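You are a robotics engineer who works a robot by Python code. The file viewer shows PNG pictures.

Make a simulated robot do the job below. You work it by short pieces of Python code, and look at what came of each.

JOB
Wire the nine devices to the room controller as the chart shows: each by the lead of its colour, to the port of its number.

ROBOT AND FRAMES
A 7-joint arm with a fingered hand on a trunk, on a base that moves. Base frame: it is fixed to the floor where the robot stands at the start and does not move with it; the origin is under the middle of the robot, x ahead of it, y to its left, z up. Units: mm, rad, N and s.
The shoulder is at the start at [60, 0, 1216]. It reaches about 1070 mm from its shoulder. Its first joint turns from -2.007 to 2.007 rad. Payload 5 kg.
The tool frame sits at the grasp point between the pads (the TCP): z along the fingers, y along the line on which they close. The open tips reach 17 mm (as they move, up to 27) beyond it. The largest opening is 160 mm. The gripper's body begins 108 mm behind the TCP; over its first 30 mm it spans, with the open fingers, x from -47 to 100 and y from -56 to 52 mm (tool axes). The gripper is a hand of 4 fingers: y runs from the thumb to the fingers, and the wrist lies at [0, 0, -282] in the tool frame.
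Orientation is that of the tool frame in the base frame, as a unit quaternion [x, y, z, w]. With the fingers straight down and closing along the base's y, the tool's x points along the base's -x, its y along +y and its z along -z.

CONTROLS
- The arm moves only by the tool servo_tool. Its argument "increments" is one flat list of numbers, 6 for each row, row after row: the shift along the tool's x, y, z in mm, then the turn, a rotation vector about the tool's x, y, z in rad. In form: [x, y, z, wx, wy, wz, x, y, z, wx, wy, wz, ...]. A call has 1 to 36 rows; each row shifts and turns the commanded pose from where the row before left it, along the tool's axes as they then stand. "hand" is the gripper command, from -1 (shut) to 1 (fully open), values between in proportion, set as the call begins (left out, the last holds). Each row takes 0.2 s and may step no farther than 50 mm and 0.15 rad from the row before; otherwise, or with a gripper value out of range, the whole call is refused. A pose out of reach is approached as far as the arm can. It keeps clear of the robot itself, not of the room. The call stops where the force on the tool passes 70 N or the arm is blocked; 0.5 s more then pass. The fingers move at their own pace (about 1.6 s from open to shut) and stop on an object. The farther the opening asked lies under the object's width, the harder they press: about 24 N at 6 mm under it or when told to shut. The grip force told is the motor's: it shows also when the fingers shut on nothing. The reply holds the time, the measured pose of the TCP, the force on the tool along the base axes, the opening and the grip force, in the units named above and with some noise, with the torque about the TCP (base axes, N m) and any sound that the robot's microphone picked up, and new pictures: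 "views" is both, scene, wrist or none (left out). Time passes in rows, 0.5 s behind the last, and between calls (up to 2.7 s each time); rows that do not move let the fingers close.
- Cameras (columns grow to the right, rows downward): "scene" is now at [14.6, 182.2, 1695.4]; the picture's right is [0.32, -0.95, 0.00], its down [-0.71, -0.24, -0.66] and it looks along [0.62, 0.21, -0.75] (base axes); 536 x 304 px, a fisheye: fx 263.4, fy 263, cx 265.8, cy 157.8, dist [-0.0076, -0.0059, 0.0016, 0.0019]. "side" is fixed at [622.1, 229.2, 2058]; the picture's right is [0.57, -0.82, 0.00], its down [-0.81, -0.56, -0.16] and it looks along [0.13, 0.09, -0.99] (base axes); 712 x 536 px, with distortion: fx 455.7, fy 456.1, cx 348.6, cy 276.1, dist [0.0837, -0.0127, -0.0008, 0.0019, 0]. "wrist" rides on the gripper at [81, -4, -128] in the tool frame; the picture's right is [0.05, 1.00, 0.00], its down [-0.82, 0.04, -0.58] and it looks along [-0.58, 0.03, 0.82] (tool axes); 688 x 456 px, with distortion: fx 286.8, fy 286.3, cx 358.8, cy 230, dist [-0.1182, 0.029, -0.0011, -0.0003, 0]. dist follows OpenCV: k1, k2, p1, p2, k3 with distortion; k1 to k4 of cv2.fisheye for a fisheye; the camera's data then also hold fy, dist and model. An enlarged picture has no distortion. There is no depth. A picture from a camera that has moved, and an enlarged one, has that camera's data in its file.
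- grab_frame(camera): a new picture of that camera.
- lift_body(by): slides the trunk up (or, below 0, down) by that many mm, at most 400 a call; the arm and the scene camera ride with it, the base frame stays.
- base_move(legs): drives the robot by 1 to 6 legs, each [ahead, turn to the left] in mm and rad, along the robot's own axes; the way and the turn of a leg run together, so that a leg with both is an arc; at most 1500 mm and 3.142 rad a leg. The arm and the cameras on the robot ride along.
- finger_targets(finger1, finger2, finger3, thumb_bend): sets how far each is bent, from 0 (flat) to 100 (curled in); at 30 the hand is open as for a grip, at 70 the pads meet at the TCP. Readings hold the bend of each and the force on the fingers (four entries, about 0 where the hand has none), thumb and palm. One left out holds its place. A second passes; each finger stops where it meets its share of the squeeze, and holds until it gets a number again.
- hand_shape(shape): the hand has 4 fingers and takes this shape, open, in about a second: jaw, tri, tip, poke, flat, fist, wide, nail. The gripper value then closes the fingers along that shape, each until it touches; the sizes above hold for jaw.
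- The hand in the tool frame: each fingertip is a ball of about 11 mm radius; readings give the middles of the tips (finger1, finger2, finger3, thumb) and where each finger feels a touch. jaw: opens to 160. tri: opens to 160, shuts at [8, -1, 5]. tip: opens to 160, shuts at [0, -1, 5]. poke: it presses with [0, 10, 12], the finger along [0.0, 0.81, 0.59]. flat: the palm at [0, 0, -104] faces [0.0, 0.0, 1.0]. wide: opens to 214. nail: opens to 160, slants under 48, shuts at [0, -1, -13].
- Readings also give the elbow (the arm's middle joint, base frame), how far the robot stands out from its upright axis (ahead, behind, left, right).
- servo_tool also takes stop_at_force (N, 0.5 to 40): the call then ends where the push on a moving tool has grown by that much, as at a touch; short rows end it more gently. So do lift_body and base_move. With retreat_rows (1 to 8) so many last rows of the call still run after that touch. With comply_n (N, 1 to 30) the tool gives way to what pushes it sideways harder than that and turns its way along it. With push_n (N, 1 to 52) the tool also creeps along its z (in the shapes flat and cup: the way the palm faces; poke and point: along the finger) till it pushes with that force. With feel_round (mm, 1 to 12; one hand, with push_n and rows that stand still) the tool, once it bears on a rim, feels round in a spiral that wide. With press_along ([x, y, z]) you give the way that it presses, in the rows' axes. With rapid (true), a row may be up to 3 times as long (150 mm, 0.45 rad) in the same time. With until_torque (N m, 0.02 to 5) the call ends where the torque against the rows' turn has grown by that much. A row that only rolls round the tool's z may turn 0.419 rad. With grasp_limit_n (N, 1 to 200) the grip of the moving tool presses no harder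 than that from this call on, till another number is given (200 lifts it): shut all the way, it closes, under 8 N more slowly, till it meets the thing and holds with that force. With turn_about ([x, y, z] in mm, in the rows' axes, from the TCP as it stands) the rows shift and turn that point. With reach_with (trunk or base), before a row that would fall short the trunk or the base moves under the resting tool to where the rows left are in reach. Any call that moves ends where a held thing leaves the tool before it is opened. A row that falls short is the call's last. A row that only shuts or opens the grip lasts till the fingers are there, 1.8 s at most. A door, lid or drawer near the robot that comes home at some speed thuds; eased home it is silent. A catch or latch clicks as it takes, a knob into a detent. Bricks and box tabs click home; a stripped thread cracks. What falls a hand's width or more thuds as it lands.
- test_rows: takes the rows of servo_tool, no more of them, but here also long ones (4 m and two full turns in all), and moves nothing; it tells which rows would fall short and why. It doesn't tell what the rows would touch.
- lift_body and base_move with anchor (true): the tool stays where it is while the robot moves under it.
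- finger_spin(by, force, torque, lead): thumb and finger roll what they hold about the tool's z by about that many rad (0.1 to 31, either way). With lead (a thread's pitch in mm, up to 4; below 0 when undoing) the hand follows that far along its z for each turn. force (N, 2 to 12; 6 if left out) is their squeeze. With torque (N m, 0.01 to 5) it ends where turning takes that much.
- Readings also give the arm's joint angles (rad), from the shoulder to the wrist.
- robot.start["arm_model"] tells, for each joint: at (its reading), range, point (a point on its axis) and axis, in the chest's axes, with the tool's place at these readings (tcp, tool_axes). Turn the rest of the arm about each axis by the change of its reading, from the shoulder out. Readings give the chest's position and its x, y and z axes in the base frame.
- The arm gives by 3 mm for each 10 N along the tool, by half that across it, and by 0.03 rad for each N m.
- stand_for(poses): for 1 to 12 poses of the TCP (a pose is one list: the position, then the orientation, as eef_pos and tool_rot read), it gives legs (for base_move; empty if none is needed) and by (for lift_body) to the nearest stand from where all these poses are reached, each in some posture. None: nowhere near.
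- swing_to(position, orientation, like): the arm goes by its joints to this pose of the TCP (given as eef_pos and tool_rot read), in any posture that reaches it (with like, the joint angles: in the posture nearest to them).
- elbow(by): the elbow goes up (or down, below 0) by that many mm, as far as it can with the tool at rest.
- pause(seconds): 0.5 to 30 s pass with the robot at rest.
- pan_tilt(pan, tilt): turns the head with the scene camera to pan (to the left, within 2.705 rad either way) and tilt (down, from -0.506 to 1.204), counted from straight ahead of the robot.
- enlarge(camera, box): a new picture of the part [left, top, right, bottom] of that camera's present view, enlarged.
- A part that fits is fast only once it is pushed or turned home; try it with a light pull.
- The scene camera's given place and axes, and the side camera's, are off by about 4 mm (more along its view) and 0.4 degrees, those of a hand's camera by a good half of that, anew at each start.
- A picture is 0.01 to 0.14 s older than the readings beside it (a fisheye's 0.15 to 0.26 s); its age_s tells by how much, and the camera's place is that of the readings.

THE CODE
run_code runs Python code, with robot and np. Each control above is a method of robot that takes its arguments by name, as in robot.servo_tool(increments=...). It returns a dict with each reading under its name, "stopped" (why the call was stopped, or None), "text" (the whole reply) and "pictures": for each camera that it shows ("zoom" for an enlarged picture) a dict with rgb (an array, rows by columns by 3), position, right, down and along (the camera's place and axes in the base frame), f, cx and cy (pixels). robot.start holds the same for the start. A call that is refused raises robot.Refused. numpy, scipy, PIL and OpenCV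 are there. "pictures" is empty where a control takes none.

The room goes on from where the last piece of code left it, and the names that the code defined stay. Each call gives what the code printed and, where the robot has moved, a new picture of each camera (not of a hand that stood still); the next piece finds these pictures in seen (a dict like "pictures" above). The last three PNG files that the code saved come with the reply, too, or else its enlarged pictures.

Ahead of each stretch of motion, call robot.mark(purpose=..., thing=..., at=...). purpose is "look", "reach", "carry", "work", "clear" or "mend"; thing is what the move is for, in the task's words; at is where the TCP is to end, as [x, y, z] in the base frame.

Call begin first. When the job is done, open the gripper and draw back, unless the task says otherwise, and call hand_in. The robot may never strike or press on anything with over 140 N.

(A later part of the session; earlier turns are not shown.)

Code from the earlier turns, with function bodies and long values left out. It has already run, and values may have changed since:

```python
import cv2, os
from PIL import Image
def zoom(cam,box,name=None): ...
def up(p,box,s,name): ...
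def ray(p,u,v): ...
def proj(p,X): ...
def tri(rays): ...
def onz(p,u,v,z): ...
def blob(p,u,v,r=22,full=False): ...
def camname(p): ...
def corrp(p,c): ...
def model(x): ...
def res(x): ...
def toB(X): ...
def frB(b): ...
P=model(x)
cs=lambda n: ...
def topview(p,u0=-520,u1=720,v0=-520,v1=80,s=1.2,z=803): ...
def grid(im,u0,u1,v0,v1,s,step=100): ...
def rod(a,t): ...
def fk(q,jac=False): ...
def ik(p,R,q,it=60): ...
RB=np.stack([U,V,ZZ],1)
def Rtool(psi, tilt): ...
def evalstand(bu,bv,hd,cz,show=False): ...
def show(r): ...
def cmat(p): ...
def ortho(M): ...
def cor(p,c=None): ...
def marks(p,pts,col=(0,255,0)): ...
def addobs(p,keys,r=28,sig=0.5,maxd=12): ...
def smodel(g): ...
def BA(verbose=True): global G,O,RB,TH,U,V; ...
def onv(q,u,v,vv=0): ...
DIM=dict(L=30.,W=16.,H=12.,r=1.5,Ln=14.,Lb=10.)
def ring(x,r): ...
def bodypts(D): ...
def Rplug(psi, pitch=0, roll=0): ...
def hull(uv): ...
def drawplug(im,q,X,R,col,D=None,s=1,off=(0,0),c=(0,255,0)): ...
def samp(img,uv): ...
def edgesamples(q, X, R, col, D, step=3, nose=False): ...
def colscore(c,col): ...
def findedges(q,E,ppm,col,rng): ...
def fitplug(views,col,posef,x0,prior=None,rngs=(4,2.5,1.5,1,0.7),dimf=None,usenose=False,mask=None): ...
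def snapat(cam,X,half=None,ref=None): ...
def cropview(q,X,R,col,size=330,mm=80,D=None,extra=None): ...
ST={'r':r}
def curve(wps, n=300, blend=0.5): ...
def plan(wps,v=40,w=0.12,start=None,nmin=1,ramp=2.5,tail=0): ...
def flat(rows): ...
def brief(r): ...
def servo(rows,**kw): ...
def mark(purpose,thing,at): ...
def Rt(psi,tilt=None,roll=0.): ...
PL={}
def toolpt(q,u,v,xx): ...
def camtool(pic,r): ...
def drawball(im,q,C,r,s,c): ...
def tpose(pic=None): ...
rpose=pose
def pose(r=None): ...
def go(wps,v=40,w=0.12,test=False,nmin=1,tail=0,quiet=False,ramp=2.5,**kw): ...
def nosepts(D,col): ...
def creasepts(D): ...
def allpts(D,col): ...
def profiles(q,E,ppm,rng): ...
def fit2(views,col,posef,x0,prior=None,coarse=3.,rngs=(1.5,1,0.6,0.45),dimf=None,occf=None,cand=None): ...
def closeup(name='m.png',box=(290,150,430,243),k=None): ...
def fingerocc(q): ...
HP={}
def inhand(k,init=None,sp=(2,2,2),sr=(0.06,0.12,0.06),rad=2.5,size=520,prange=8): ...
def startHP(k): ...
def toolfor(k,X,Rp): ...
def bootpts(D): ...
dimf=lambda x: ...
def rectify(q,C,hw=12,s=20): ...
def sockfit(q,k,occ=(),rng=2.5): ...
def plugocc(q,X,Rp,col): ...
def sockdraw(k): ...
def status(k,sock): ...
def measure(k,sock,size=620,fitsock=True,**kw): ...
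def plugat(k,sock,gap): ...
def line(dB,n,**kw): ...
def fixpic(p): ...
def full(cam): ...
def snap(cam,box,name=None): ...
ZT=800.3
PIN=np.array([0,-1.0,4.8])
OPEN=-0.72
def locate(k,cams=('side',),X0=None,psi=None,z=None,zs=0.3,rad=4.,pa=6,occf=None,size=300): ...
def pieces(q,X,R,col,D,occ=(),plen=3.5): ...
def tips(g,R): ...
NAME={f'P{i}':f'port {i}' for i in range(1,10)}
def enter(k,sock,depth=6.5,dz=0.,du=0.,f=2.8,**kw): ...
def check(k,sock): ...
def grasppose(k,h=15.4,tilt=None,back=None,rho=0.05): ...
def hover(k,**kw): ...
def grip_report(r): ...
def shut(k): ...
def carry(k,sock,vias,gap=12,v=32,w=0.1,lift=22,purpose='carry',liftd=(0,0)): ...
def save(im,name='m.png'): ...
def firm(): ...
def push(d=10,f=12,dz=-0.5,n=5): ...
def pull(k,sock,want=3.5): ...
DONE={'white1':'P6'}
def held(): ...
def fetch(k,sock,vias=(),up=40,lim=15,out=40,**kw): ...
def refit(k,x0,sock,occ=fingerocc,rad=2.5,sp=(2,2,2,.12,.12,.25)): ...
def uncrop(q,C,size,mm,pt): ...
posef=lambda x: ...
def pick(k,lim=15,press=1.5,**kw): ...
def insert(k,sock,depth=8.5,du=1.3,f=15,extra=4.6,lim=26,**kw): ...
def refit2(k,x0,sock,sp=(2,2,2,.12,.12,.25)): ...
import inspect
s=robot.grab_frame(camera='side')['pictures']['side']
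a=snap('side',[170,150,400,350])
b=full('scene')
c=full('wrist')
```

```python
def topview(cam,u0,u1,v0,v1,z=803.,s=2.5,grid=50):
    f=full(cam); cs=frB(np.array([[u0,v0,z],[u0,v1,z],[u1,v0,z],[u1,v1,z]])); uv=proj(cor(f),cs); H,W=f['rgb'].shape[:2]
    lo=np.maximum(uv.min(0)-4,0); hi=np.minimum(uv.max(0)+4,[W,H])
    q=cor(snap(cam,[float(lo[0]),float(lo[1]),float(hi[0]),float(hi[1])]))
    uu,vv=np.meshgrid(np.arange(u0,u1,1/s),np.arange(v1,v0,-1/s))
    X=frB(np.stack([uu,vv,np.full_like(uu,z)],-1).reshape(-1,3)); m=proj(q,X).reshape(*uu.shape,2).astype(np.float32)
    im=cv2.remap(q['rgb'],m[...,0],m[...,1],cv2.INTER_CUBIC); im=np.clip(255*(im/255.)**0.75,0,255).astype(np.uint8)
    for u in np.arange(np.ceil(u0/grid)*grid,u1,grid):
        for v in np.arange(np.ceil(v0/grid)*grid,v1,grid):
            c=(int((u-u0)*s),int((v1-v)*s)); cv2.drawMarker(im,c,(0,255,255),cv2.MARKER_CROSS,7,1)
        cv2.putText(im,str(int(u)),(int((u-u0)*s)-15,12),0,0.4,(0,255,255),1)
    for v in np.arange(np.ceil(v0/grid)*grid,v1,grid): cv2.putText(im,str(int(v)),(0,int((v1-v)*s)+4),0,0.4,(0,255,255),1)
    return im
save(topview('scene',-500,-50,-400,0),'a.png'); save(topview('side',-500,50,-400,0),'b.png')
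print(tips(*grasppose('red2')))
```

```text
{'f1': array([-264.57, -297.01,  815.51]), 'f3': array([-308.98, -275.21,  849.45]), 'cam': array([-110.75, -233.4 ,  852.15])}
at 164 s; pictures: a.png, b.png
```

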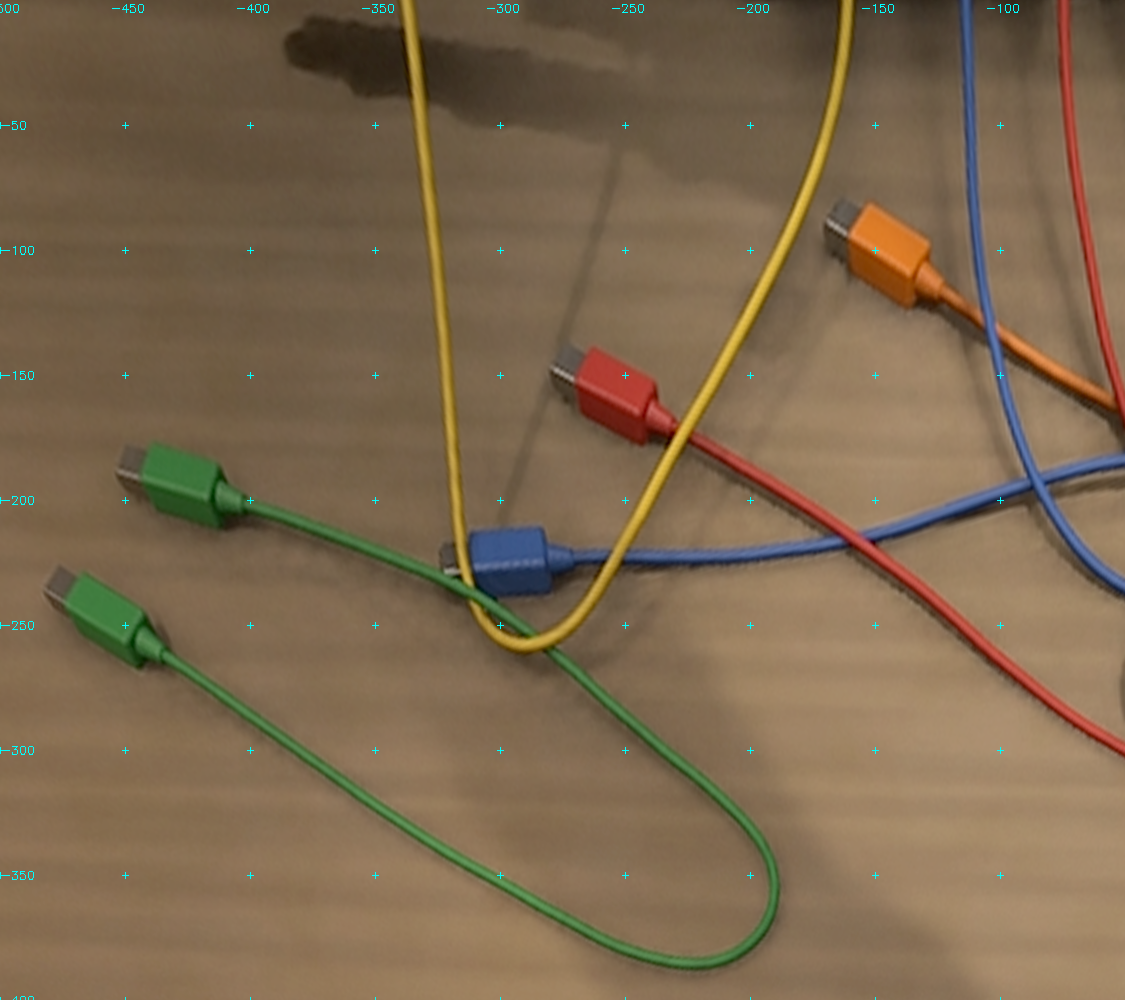

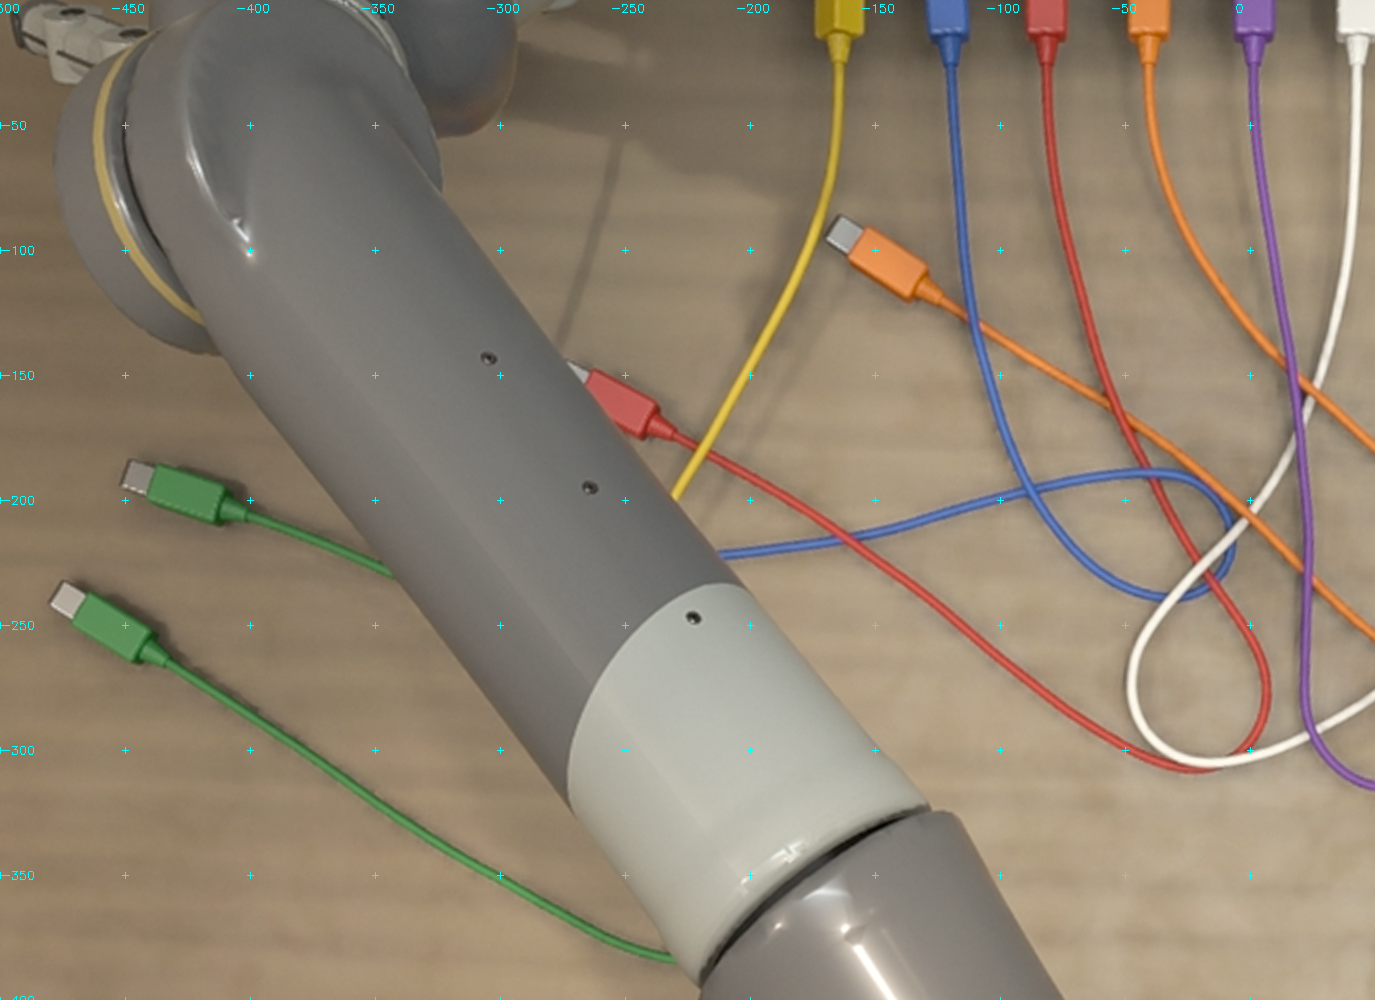

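```python
cs=toB(cor(full('side'))['position']); cc=toB(cor(full('scene'))['position']); print(cs,cc)
A=np.array([[-172,-85],[-200,-148],[-218,-180],[-230,-199]],float); B=np.array([[-166,-40],[-178,-80],[-200,-128],[-227,-175],[-250,-217],[-268,-246]],float)
for a in A:
    best=None
    for z in np.arange(803,870,1.):
        t=(z-803)/(cs[2]-803); X=a+(cs[:2]-a)*t
        b=cc[:2]+(X-cc[:2])*(cc[2]-803)/(cc[2]-z)
        e=abs(np.interp(-b[1],-B[:,1],B[:,0])-b[0])
        if best is None or e<best[0]: best=(e,X,z)
    print(best)
g,R=grasppose('red2'); print(toB(g+R@PIN))
```

```text
[ -48.03 -453.47 2054.98] [-161.8  -801.93 1397.3 ]
(np.float64(0.026197506816629357), array([-165.56, -104.13]), np.float64(868.0))
(np.float64(0.04760312437997527), array([-196.84, -154.34]), np.float64(829.0))
(np.float64(0.05844068717530604), array([-214.47, -185.68]), np.float64(829.0))
(np.float64(0.20326471483394926), array([-226.51, -203.88]), np.float64(827.0))
[-241.83 -168.47  815.7 ]
at 164 s; pictures: none, as the robot has not moved
```

```python
def leave(wps,v=38,w=0.12,out=40,hand=None,nz=1):
    p,R=rpose(); a=p-R[:,2]*out+[0,0,5]
    rows=np.r_[np.zeros((nz,6)),plan([(a,R)]+wps,v,w,start=(p,R),tail=1)]
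    if len(rows)>36: print('too long',len(rows)); return
    t=robot.test_rows(increments=flat(rows))
    if 'every row is in reach' not in t['text']: print(len(rows),t['text']); return
    r=servo(rows,hand=OPEN if hand is None else hand,grasp_limit_n=200); brief(r); print('   err',RB.T@(rpose()[0]-wps[-1][0])); return r
def fetch(k,sock,vias=(),up=40,lim=15,out=40,hand=None,nz=1,rad=4,pa=4,v=38,w=0.12,**kw):
    h,R=hover(k,**kw); print(tips(*grasppose(k,**kw)))
    mark('reach',f'{k[:-1]} lead, plug for '+NAME[sock],grasppose(k,**kw)[0])
    r=leave(list(vias)+[(h+[0,0,up],R),(h,R)],out=out,hand=hand,nz=nz,v=v,w=w)
    if r is None or r['stopped']: return False
    Xs=PL[k][0]; im=locate(k,('wrist',),size=500,rad=rad,pa=pa,zs=1.2); save(im)
    return np.linalg.norm(PL[k][0]-Xs)<5.5
def pick(k,lim=15,press=1.5,hand=None,**kw):
    g,R=grasppose(k,**kw); ex={} if hand is None else dict(hand=hand)
    r=go([(g+[0,0,10],R),(g+[0,0,-press],R)],v=5,w=0.03,ramp=1.5,grasp_limit_n=lim,tail=1,**ex)
    if r['stopped'] or abs(r['contact_force'][2])>10: return
    if sum(r['finger forces'])<1.2: r=line([0,0,-1.6],1)
    return shut(k)
via=[(frB([-280,-115,965]),Rt(np.radians(25),None,-0.065))]
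ok=fetch('red2','D1',vias=via,hand=-0.6,nz=2); print(ok)
c=full('wrist'); save(np.clip(255*(c['rgb']/255.)**0.75,0,255).astype(np.uint8),'c.png')
save(topview('side',-500,50,-400,0),'b.png')
```

```text
{'f1': array([-264.57, -297.01,  815.51]), 'f3': array([-308.98, -275.21,  849.45]), 'cam': array([-110.75, -233.4 ,  852.15])}
t=167.5 tcpB=[-227.78 -177.44  842.1 ] F_B=[-0.24  0.34  0.4 ] w=30.7 gf=0.0 ff=[0.1, 0.1, 0.0, 0.0, 0.0, 0.0] q=[ 0.65  0.67  1.17  1.8  -0.48  0.71 -2.39] stop=None
   > joints allow a turn about the tool's z of: [6.283, -0.873]
   err [ 0.82 -1.5  -1.7 ]
red2 [-254.68 -162.24  805.99] 61.9 moved [-3.15  1.04 -1.  ] ok 0.78
True
at 168 s; pictures: scene, wrist, side, m.png, c.png, b.png
```

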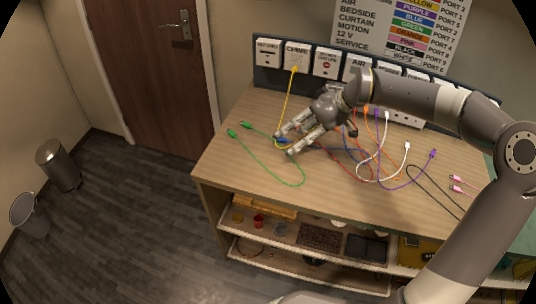

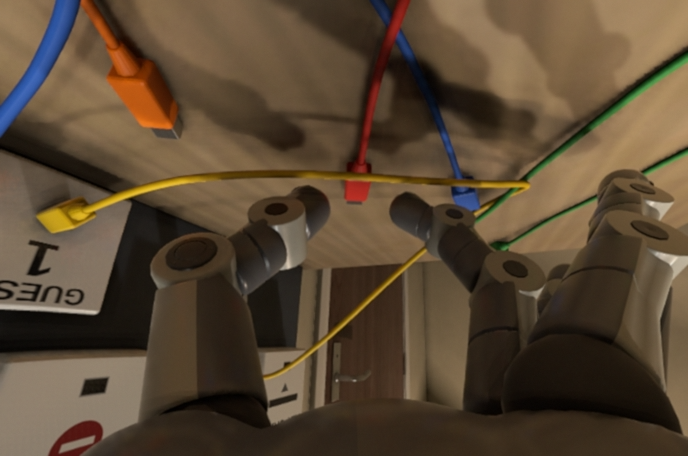

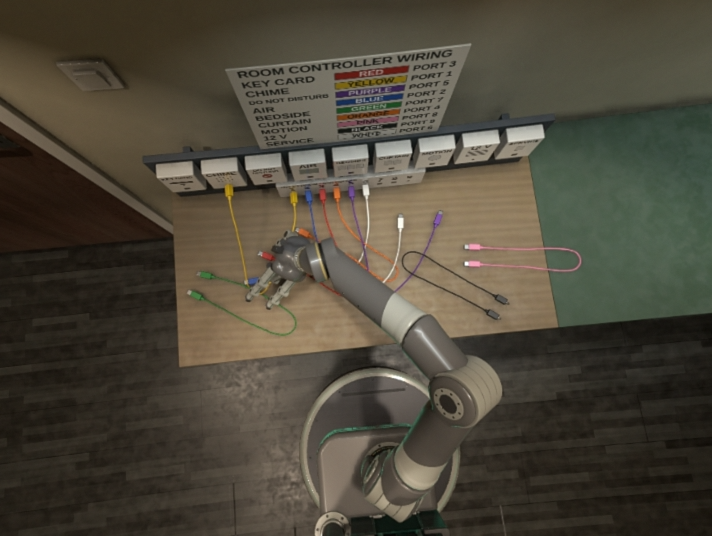

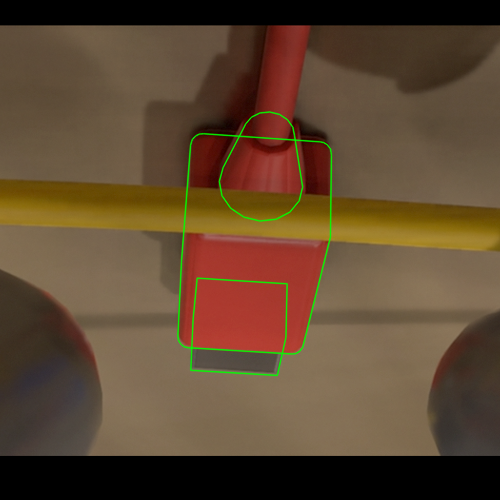

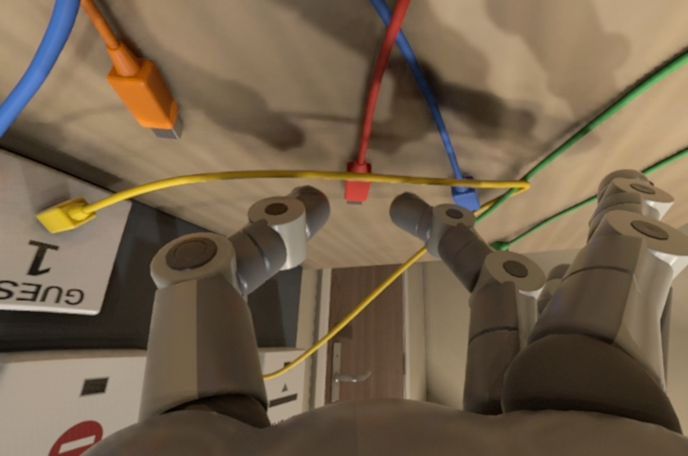

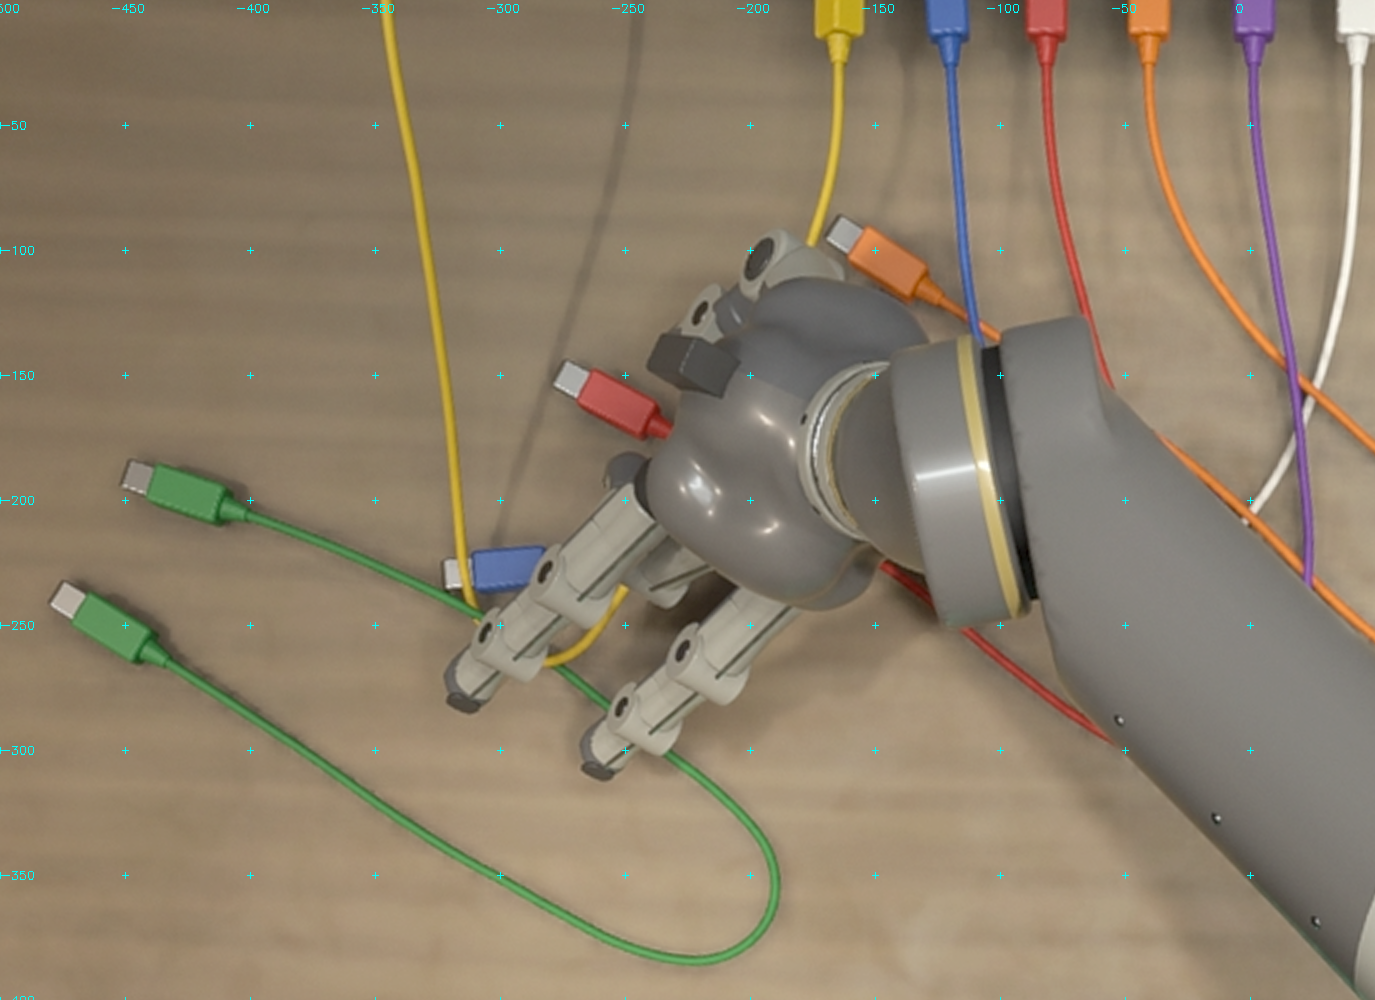

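```python
Xw,pw=PL['red2']; im=locate('red2',('side',),rad=4,pa=2); Xs,ps=PL['red2']
hd=Rplug(pw)[:,0]; X=Xw+hd*((Xs-Xw)@hd)*0.5; PL['red2']=(X,pw); print(toB(X))
im1=pick('red2',lim=15,hand=OPEN); print(held())
save(im1) if isinstance(im1,np.ndarray) else closeup()
```

```text
red2 [-251.52 -163.33  806.99] 61.8 moved [ 3.16 -1.09  1.  ] ok 0.77
[-253.22 -163.02  805.99]
t=169.4 tcpB=[-240.61 -169.34  820.6 ] F_B=[ 0.26 -0.62  0.1 ] w=23.4 gf=0.1 ff=[0.1, 0.1, 0.0, 0.0, 0.9, 0.0] q=[ 0.58  0.7   1.11  1.78 -0.51  0.67 -2.35] stop=None
   > touch: [-, -, -, [7.8, -26.1, 18.0]]
   > joints allow a turn about the tool's z of: [6.283, -0.873]
   err [0.77 1.23 2.04] [-4.08 -4.26 -6.18] rows 9 eef-cam [ 0.13 -0.3   0.4 ]
t=169.8 tcpB=[-241.03 -169.37  820.5 ] F_B=[1.25 0.37 4.7 ] w=22.9 gf=0.0 ff=[0.0, 0.0, 0.0, 0.0, 5.3, 0.0] q=[ 0.57  0.7   1.11  1.78 -0.51  0.66 -2.34] stop=None
   > touch: [-, -, -, [8.7, -26.7, 18.9]]
   > joints allow a turn about the tool's z of: [6.283, -0.873]
t=170.7 tcpB=[-239.85 -169.07  819.7 ] F_B=[0.16 0.79 3.9 ] w=132.9 gf=7.2 ff=[0.1, 5.9, 0.0, 0.0, 9.1, 0.0] q=[ 0.57  0.7   1.11  1.78 -0.51  0.66 -2.34] stop=None
   > mean force: [1.02, -0.38, 3.84]
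   > touch: [-, [1.5, 6.7, 5.3], -, [4.2, -13.5, 10.0]]
[[29.9, 125.0, -15.7], [0.9, 15.7, 4.3], [-29.8, 124.4, -15.2], [-0.1, -19.5, 2.6]] [1.0, 68.0, 2.0, 66.0]
   contact below ball centres [1.2, 8.5]
red2 in hand [-5.58 -0.95 18.11] d [0.68 0.58 1.91] [1.15 0.54 0.02] ok 0.69 sd [0.84 0.11 0.35] [0.58 0.2  0.3 ] | B [-253.2 -161.4  807.9] yaw,pitch,roll [61.92 -0.54  1.15]
True
at 171 s; pictures: scene, wrist, side, m.png
```

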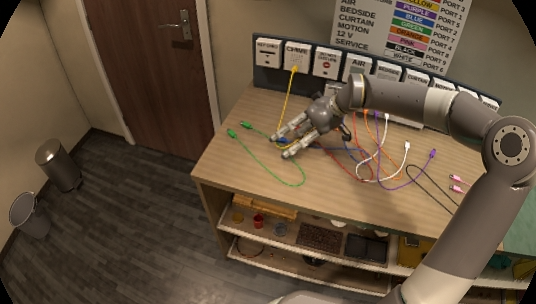

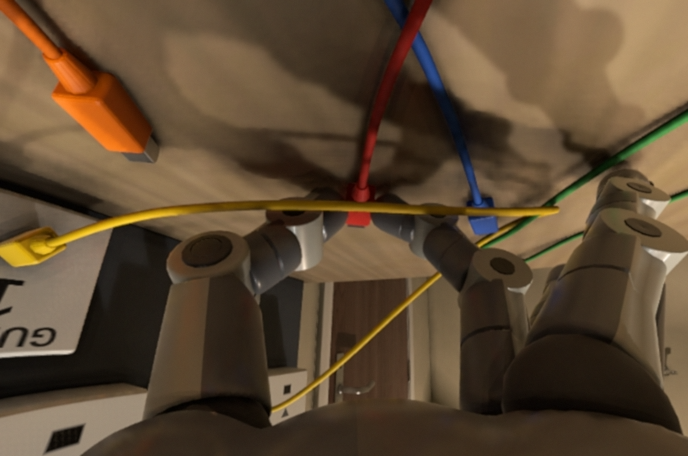

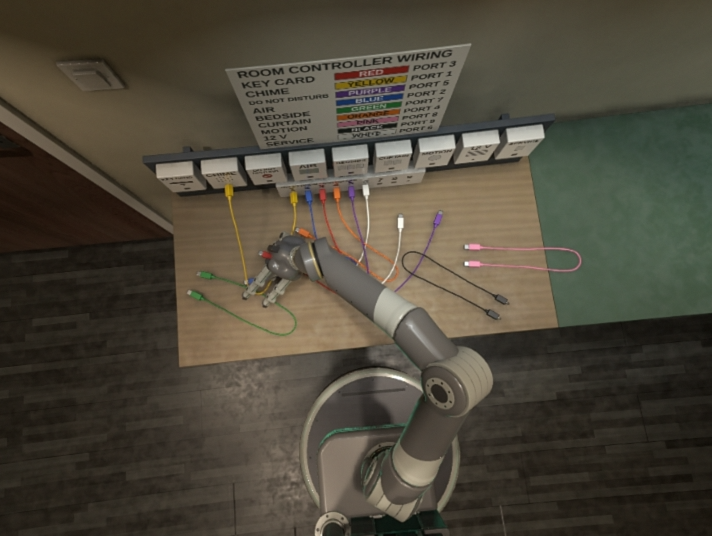

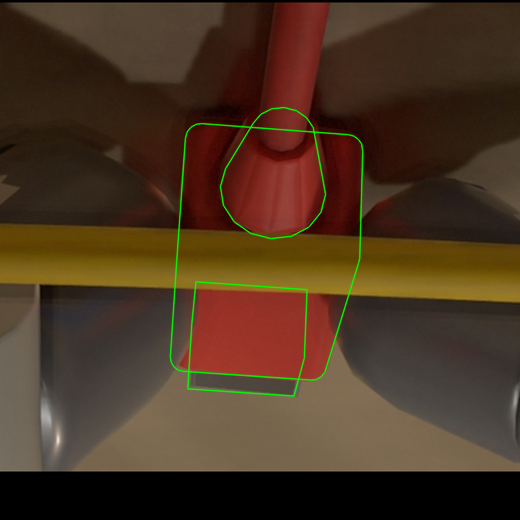

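```python
im=carry('red2','D1',vias=[(-280,-168,872,60),(-340,-172,910,48),(-402,-135,938,18),(-416,-72,945,2)],v=26,w=0.09,lift=24,liftd=(-8,3))
save(im); print(held())
save(topview('side',-500,50,-400,0),'b.png')
```

```text
t=174.8 tcpB=[-415.14  -56.89  954.  ] F_B=[ 0.06  0.22 -0.3 ] w=133.0 gf=5.3 ff=[0.1, 5.4, 0.0, 0.0, 5.1, 0.0] q=[-0.53  0.8   0.36  0.84 -1.08  1.32 -1.09] stop=None
   > touch: [-, [-0.4, 7.5, 5.1], -, [2.8, -9.3, 6.3]]
   > joints allow a turn about the tool's z of: [4.189, -1.92]
   err [ 1.35 -0.49 -1.93] [-1.87  5.1   3.83] rows 19 eef-cam [ 0.22 -0.07 -0.17]
[[29.9, 125.0, -15.7], [-0.4, 14.6, 3.7], [-29.8, 124.4, -15.2], [-0.1, -19.5, 2.6]]
   contact below ball centres [1.0, 4.8]
red2 in hand [-5.38 -0.53 17.83] d [-0.33  0.41  0.11] [ 6.09 -3.66  1.81] ok 0.86 sd [0.46 0.16 0.21] [0.49 0.18 0.72] | B [-415.21  -42.24  942.56] yaw,pitch,roll [1.82 3.66 6.33]
   socket offset [0.65 0.1 ] 0.75 0.7
   nose tip vs socket (u,v,z) [ -0.78 -12.93  -1.12]
True
at 175 s; pictures: scene, wrist, side, m.png, b.png
```

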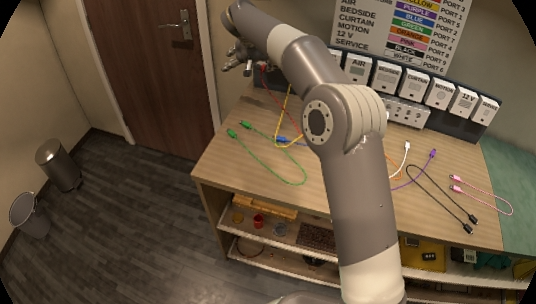

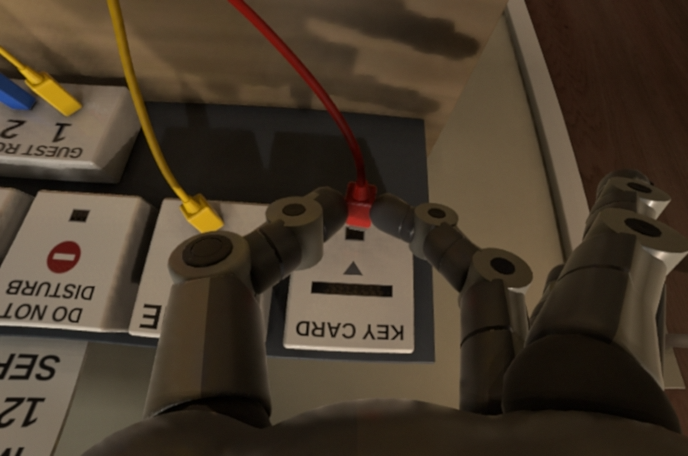

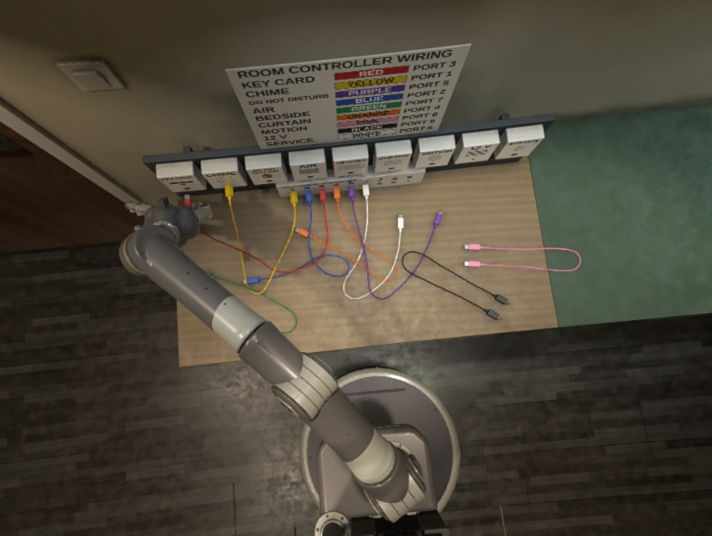

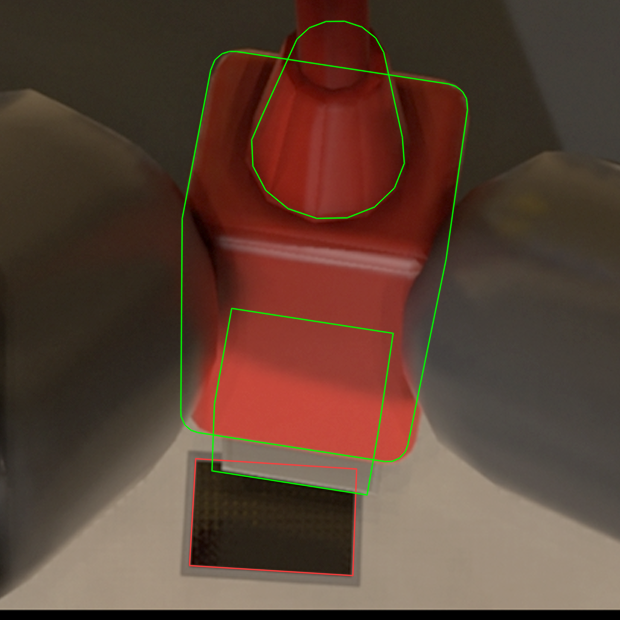

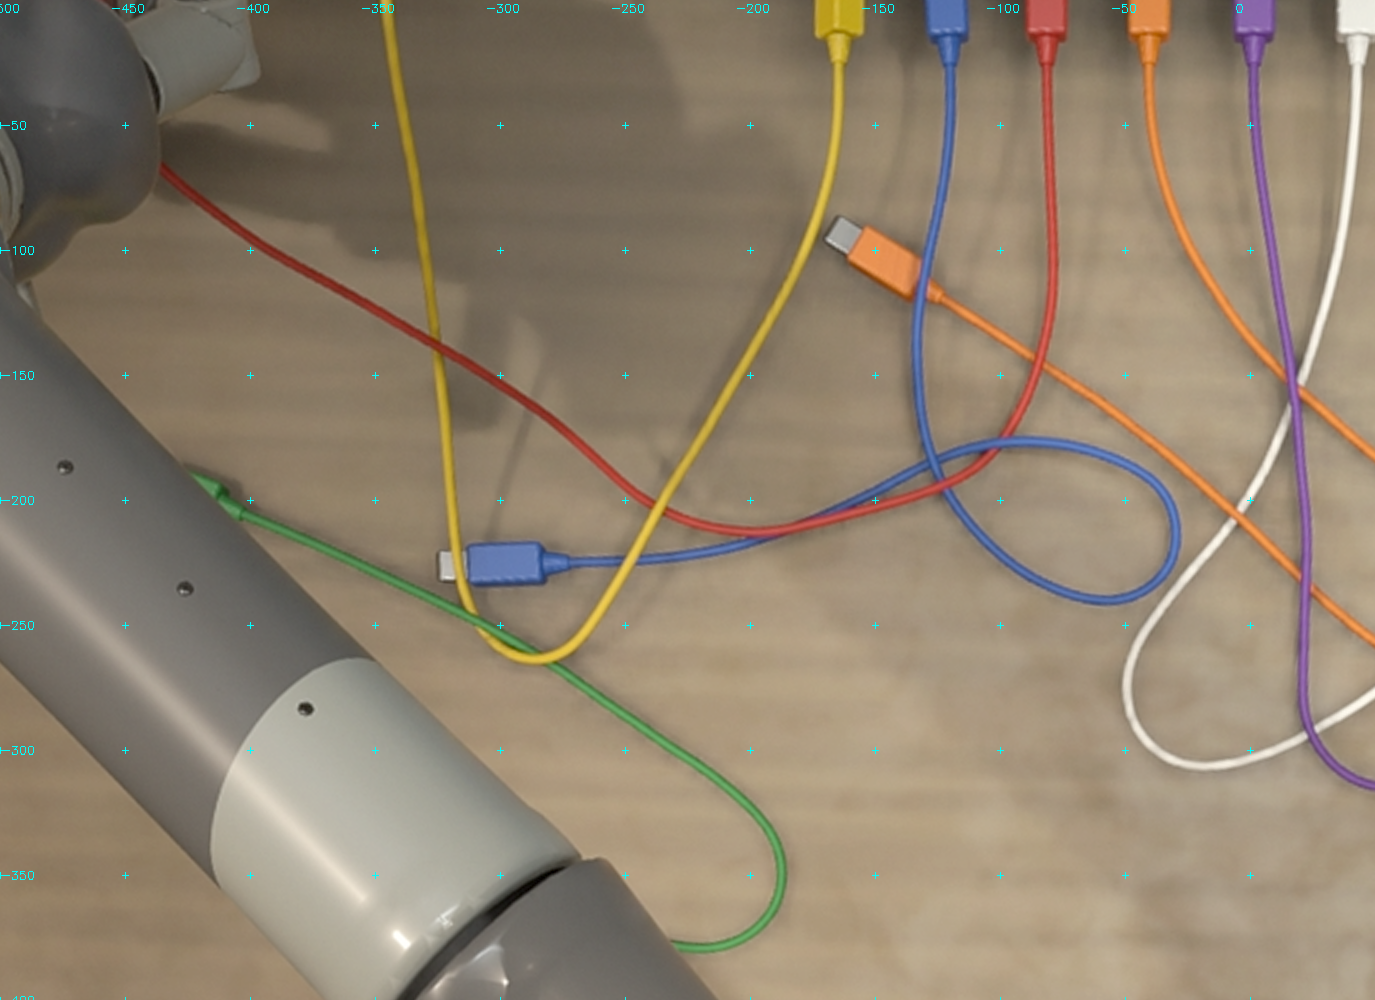

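```python
ok=insert('red2','D1'); print(ok)
if ok: print(pull('red2','D1',want=6)); DONE['red2']='D1'
```

```text
t=177.8 tcpB=[-419.    -48.37  957.  ] F_B=[ 0.24 -0.34  0.3 ] w=127.6 gf=0.1 ff=[0.0, 0.0, 0.1, 0.0, 0.1, 0.0] q=[-0.68  1.12  0.19  0.18 -1.17  1.79 -1.5 ] stop=stopped in row 11: the held thing left the tool; the commanded pose is now the measured one
   > out of reach, approached as far as the arm can: row 10 (row 10: the arm is stretched; short by 5.0 mm and 0.0 rad)
   > joints allow a turn about the tool's z of: [4.538, -1.571]
   > heard: thud
   > stopped in row 11: the held thing left the tool; the commanded pose is now the measured one
   err [ -1.48 -13.63  -0.83] [ 1.4   4.89 -1.55] rows 13 eef-cam [-0.14 -0.05 -0.04]
red2 in hand [-6.19 -0.83 16.83] d [ 0.18 -0.13  1.3 ] [-0.14 -2.35  0.62] ok 0.23 sd [0.94 0.57 0.59] [2.39 0.72 2.18] | B [-416.73  -34.32  946.01] yaw,pitch,roll [0.52 2.43 0.12]
   nose tip vs socket (u,v,z) [-1.65 -4.96  1.71]
   no touch
   nose tip vs socket (u,v,z) [-1.65 -4.96  1.71]
NOT ENTERED
False
at 178 s; pictures: scene, wrist, side, m.png
```

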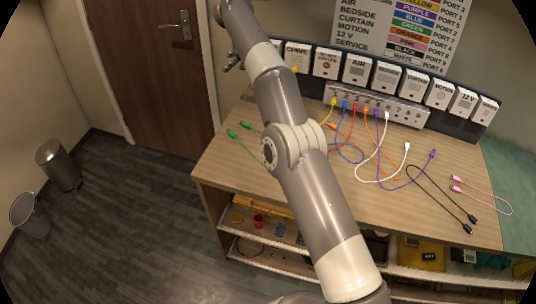

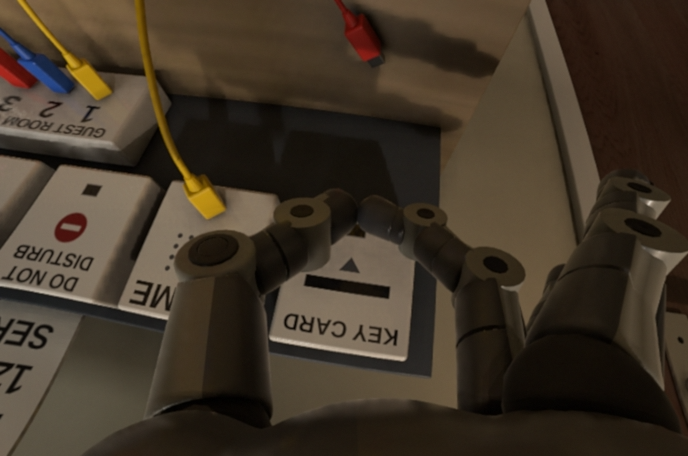

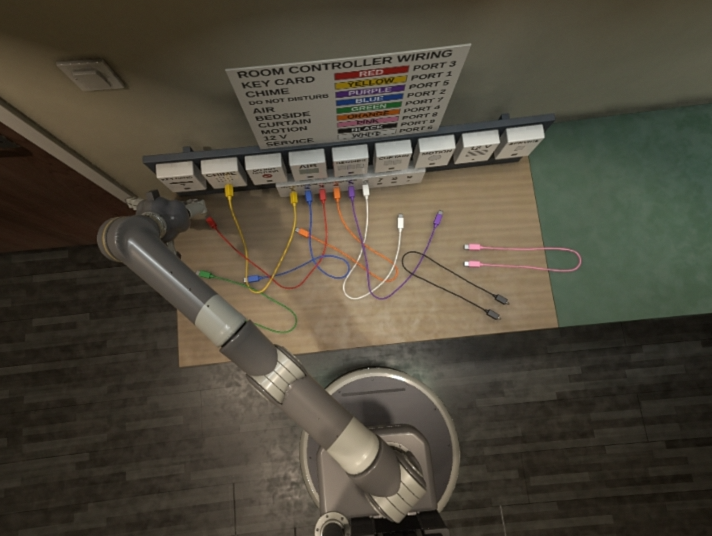

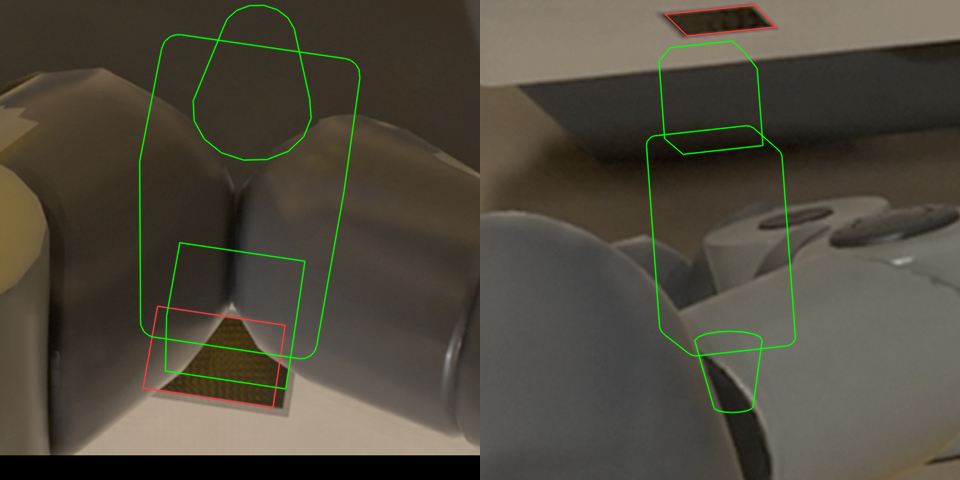

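```python
save(topview('side',-500,50,-400,0),'b.png')
a=cor(snapat('wrist',frB([-375,-75,807]),60)); save(np.clip(255*(a['rgb']/255.)**0.7,0,255).astype(np.uint8),'a.png')
a=cor(snapat('side',frB([-375,-75,807]),30)); save(np.clip(255*(a['rgb']/255.)**0.7,0,255).astype(np.uint8),'c.png')
print(ST['r']['text'])
```

```text
time: 177.8
eef_pos: [684.3, 774.5, 957.0]
tool_rot: [-0.353, 0.895, 0.04, 0.271]
contact_force: [-0.1, -0.4, 0.3]
moment: [0.0, -0.02, -0.02]
gripper_width: 127.6
grip_force: 0.1
shape: fingers
bend: [1.0, 72.0, 2.0, 67.0]
finger forces: [0.0, 0.0, 0.1, 0.0, 0.1, 0.0]
fingertips: [[29.9, 125.0, -15.7], [-0.3, 8.0, 0.7], [-29.8, 124.4, -15.2], [0.2, -12.7, 0.4]]
joint angles: [-0.684, 1.119, 0.194, 0.178, -1.166, 1.794, -1.504]
elbow: [494.4, 336.4, 1054.3]
out of reach, approached as far as the arm can: row 10 (row 10: the arm is stretched; short by 5.0 mm and 0.0 rad)
joints allow a turn about the tool's z of: [4.538, -1.571]
trunk travel left (down, up): [-527.0, 463.0]
robot x, y, heading: [389.3, -60.0, 0.705]
stands out: [798.0, 302.0, 591.0, 345.0]
chest position: [387.7, -60.9, 916.9]
chest axes: [[0.7647, 0.6444, -0.0001], [-0.6444, 0.7647, -0.0003], [-0.0001, 0.0003, 1.0]]
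head pan, tilt: [0.33, 0.853]
heard: thud
stopped in row 11: the held thing left the tool; the commanded pose is now the measured one
at 178 s; pictures: b.png, a.png, c.png
```

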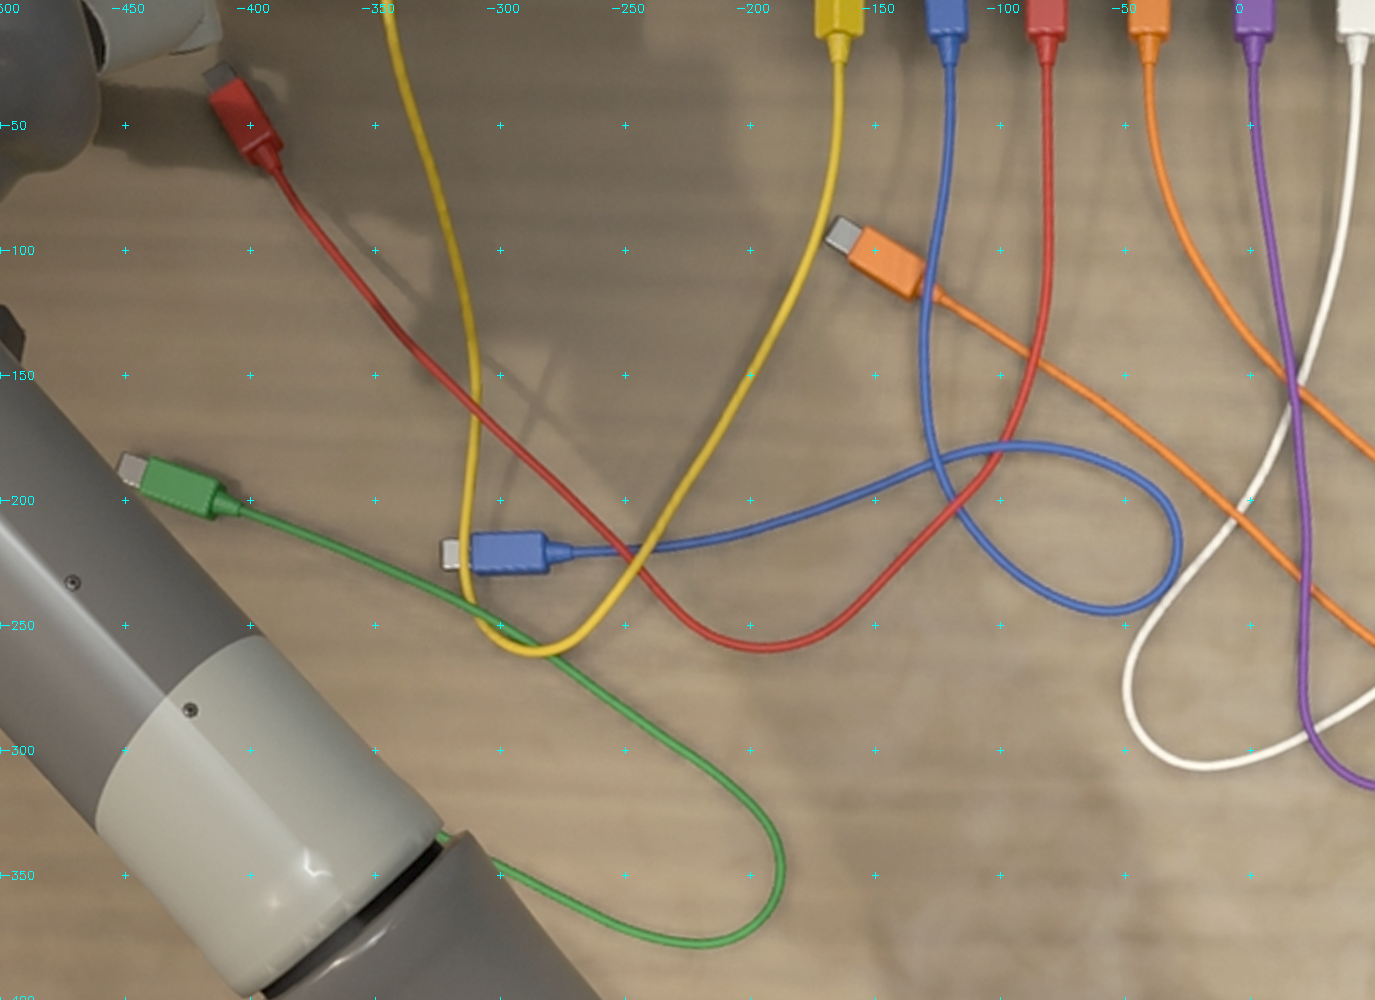

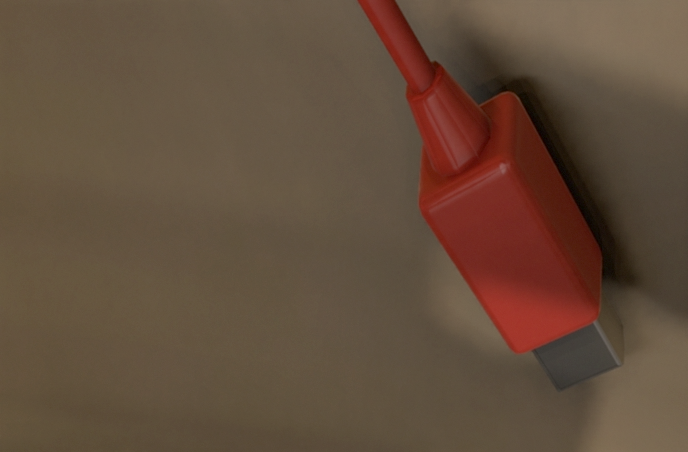

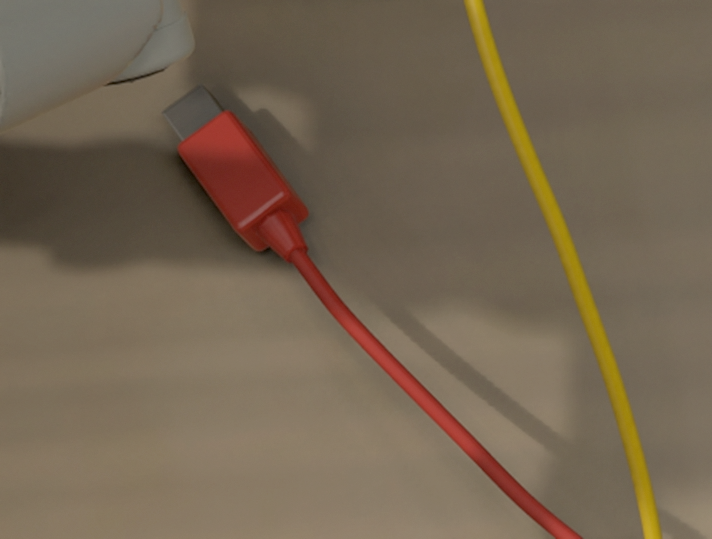

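```python
im=locate('red2',('side','wrist'),X0=frB([-399,-52,807]),psi=np.radians(27),rad=6,pa=10,size=500); save(im)
import types
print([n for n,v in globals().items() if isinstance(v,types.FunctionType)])
print(robot.start['arm_model'])
```

```text
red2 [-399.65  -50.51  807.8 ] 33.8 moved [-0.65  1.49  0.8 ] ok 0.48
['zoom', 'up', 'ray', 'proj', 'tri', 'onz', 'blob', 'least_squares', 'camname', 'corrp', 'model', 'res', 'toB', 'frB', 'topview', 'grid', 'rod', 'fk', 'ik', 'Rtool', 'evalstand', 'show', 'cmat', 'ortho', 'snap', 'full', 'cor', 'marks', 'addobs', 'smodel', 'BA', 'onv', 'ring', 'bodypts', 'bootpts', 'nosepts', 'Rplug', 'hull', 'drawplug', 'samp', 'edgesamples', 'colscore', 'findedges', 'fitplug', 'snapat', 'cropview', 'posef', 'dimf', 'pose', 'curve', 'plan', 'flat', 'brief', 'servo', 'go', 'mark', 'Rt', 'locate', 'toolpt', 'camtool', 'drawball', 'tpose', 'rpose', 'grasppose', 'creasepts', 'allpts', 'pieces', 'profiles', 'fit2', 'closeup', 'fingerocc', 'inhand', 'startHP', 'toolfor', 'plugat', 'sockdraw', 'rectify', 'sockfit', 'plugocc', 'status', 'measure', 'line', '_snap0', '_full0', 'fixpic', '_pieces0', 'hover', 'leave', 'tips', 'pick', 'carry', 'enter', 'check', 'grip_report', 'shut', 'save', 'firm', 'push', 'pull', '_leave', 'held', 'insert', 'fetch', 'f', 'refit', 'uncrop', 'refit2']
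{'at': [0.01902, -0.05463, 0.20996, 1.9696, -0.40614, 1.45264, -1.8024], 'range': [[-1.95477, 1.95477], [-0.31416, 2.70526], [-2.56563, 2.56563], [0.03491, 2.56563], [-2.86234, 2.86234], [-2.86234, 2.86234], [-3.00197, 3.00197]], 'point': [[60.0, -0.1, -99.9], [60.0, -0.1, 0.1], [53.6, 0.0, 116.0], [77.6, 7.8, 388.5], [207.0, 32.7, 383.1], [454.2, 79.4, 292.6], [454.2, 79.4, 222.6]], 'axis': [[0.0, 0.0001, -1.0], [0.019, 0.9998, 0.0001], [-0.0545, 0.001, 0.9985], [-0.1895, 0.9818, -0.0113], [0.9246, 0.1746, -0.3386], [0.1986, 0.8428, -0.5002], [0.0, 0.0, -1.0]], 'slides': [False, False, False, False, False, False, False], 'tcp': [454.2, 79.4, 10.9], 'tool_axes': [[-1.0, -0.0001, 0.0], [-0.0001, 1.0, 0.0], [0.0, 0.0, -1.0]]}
at 178 s; pictures: m.png
```

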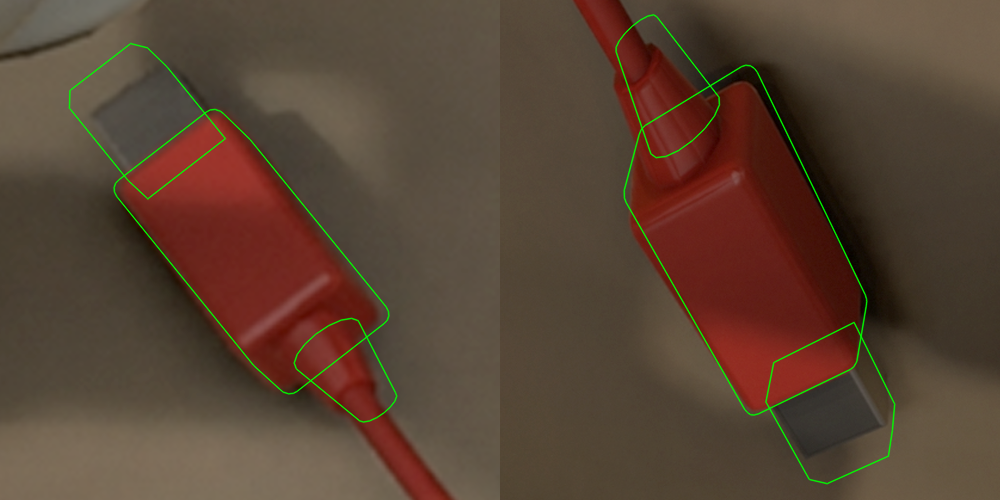

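```python
def fit6(k,x0,cams=('side','wrist'),rad=3,sp=(4,4,4,.3,.4,.4),size=500,an=(-8,-4,0,4,8),occf=None,vs=None):
    x0=np.array(x0,float); posef=lambda x:(frB(x[:3]),Rplug(x[3],x[4],x[5]))
    vs=vs or [cor(snapat(c,frB(x0[:3]))) for c in cams]
    g=np.arange(-rad,rad+.01,1.0); A=np.radians(an); rng=np.random.default_rng(0)
    cand=np.c_[rng.uniform(-rad,rad,(30000,3)),rng.uniform(A.min(),A.max(),(30000,3))]
    xx,ok,sd=fit2(vs,k[:-1],posef,x0,prior=lambda x:(x-x0)/np.array(sp),cand=cand,coarse=rad+3,occf=occf)
    X,Rp=posef(xx); low=[(X+p@Rp.T)[:,2].min()-ZT for p in (bodypts(DIM),nosepts(DIM,k[:-1]))]
    print(k,xx[:3].round(1),np.degrees(xx[3:]).round(1),'ok',round(ok,2),'lowest',np.round(low,1))
    return xx,np.hstack([cropview(q,X,Rp,k[:-1],size=size,mm=60) for q in vs])
vs=[cor(snapat(c,frB([-399,-52,810]))) for c in ('side','wrist')]
ims=[]
for roll in(0,90):
    xx,im=fit6('red2',[-399,-52,811,np.radians(29),np.radians(-14),np.radians(roll)],vs=vs); ims.append(im)
save(np.vstack(ims))
```

```text
red2 [-399.9  -50.9  809.6] [ 31.3 -12.6  -1.1] ok 0.74 lowest [-0.3 -0.4]
red2 [-398.7  -52.3  811.6] [ 30.9 -10.1  81.7] ok 0.6 lowest [0.3 0.3]
at 178 s; pictures: m.png
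```

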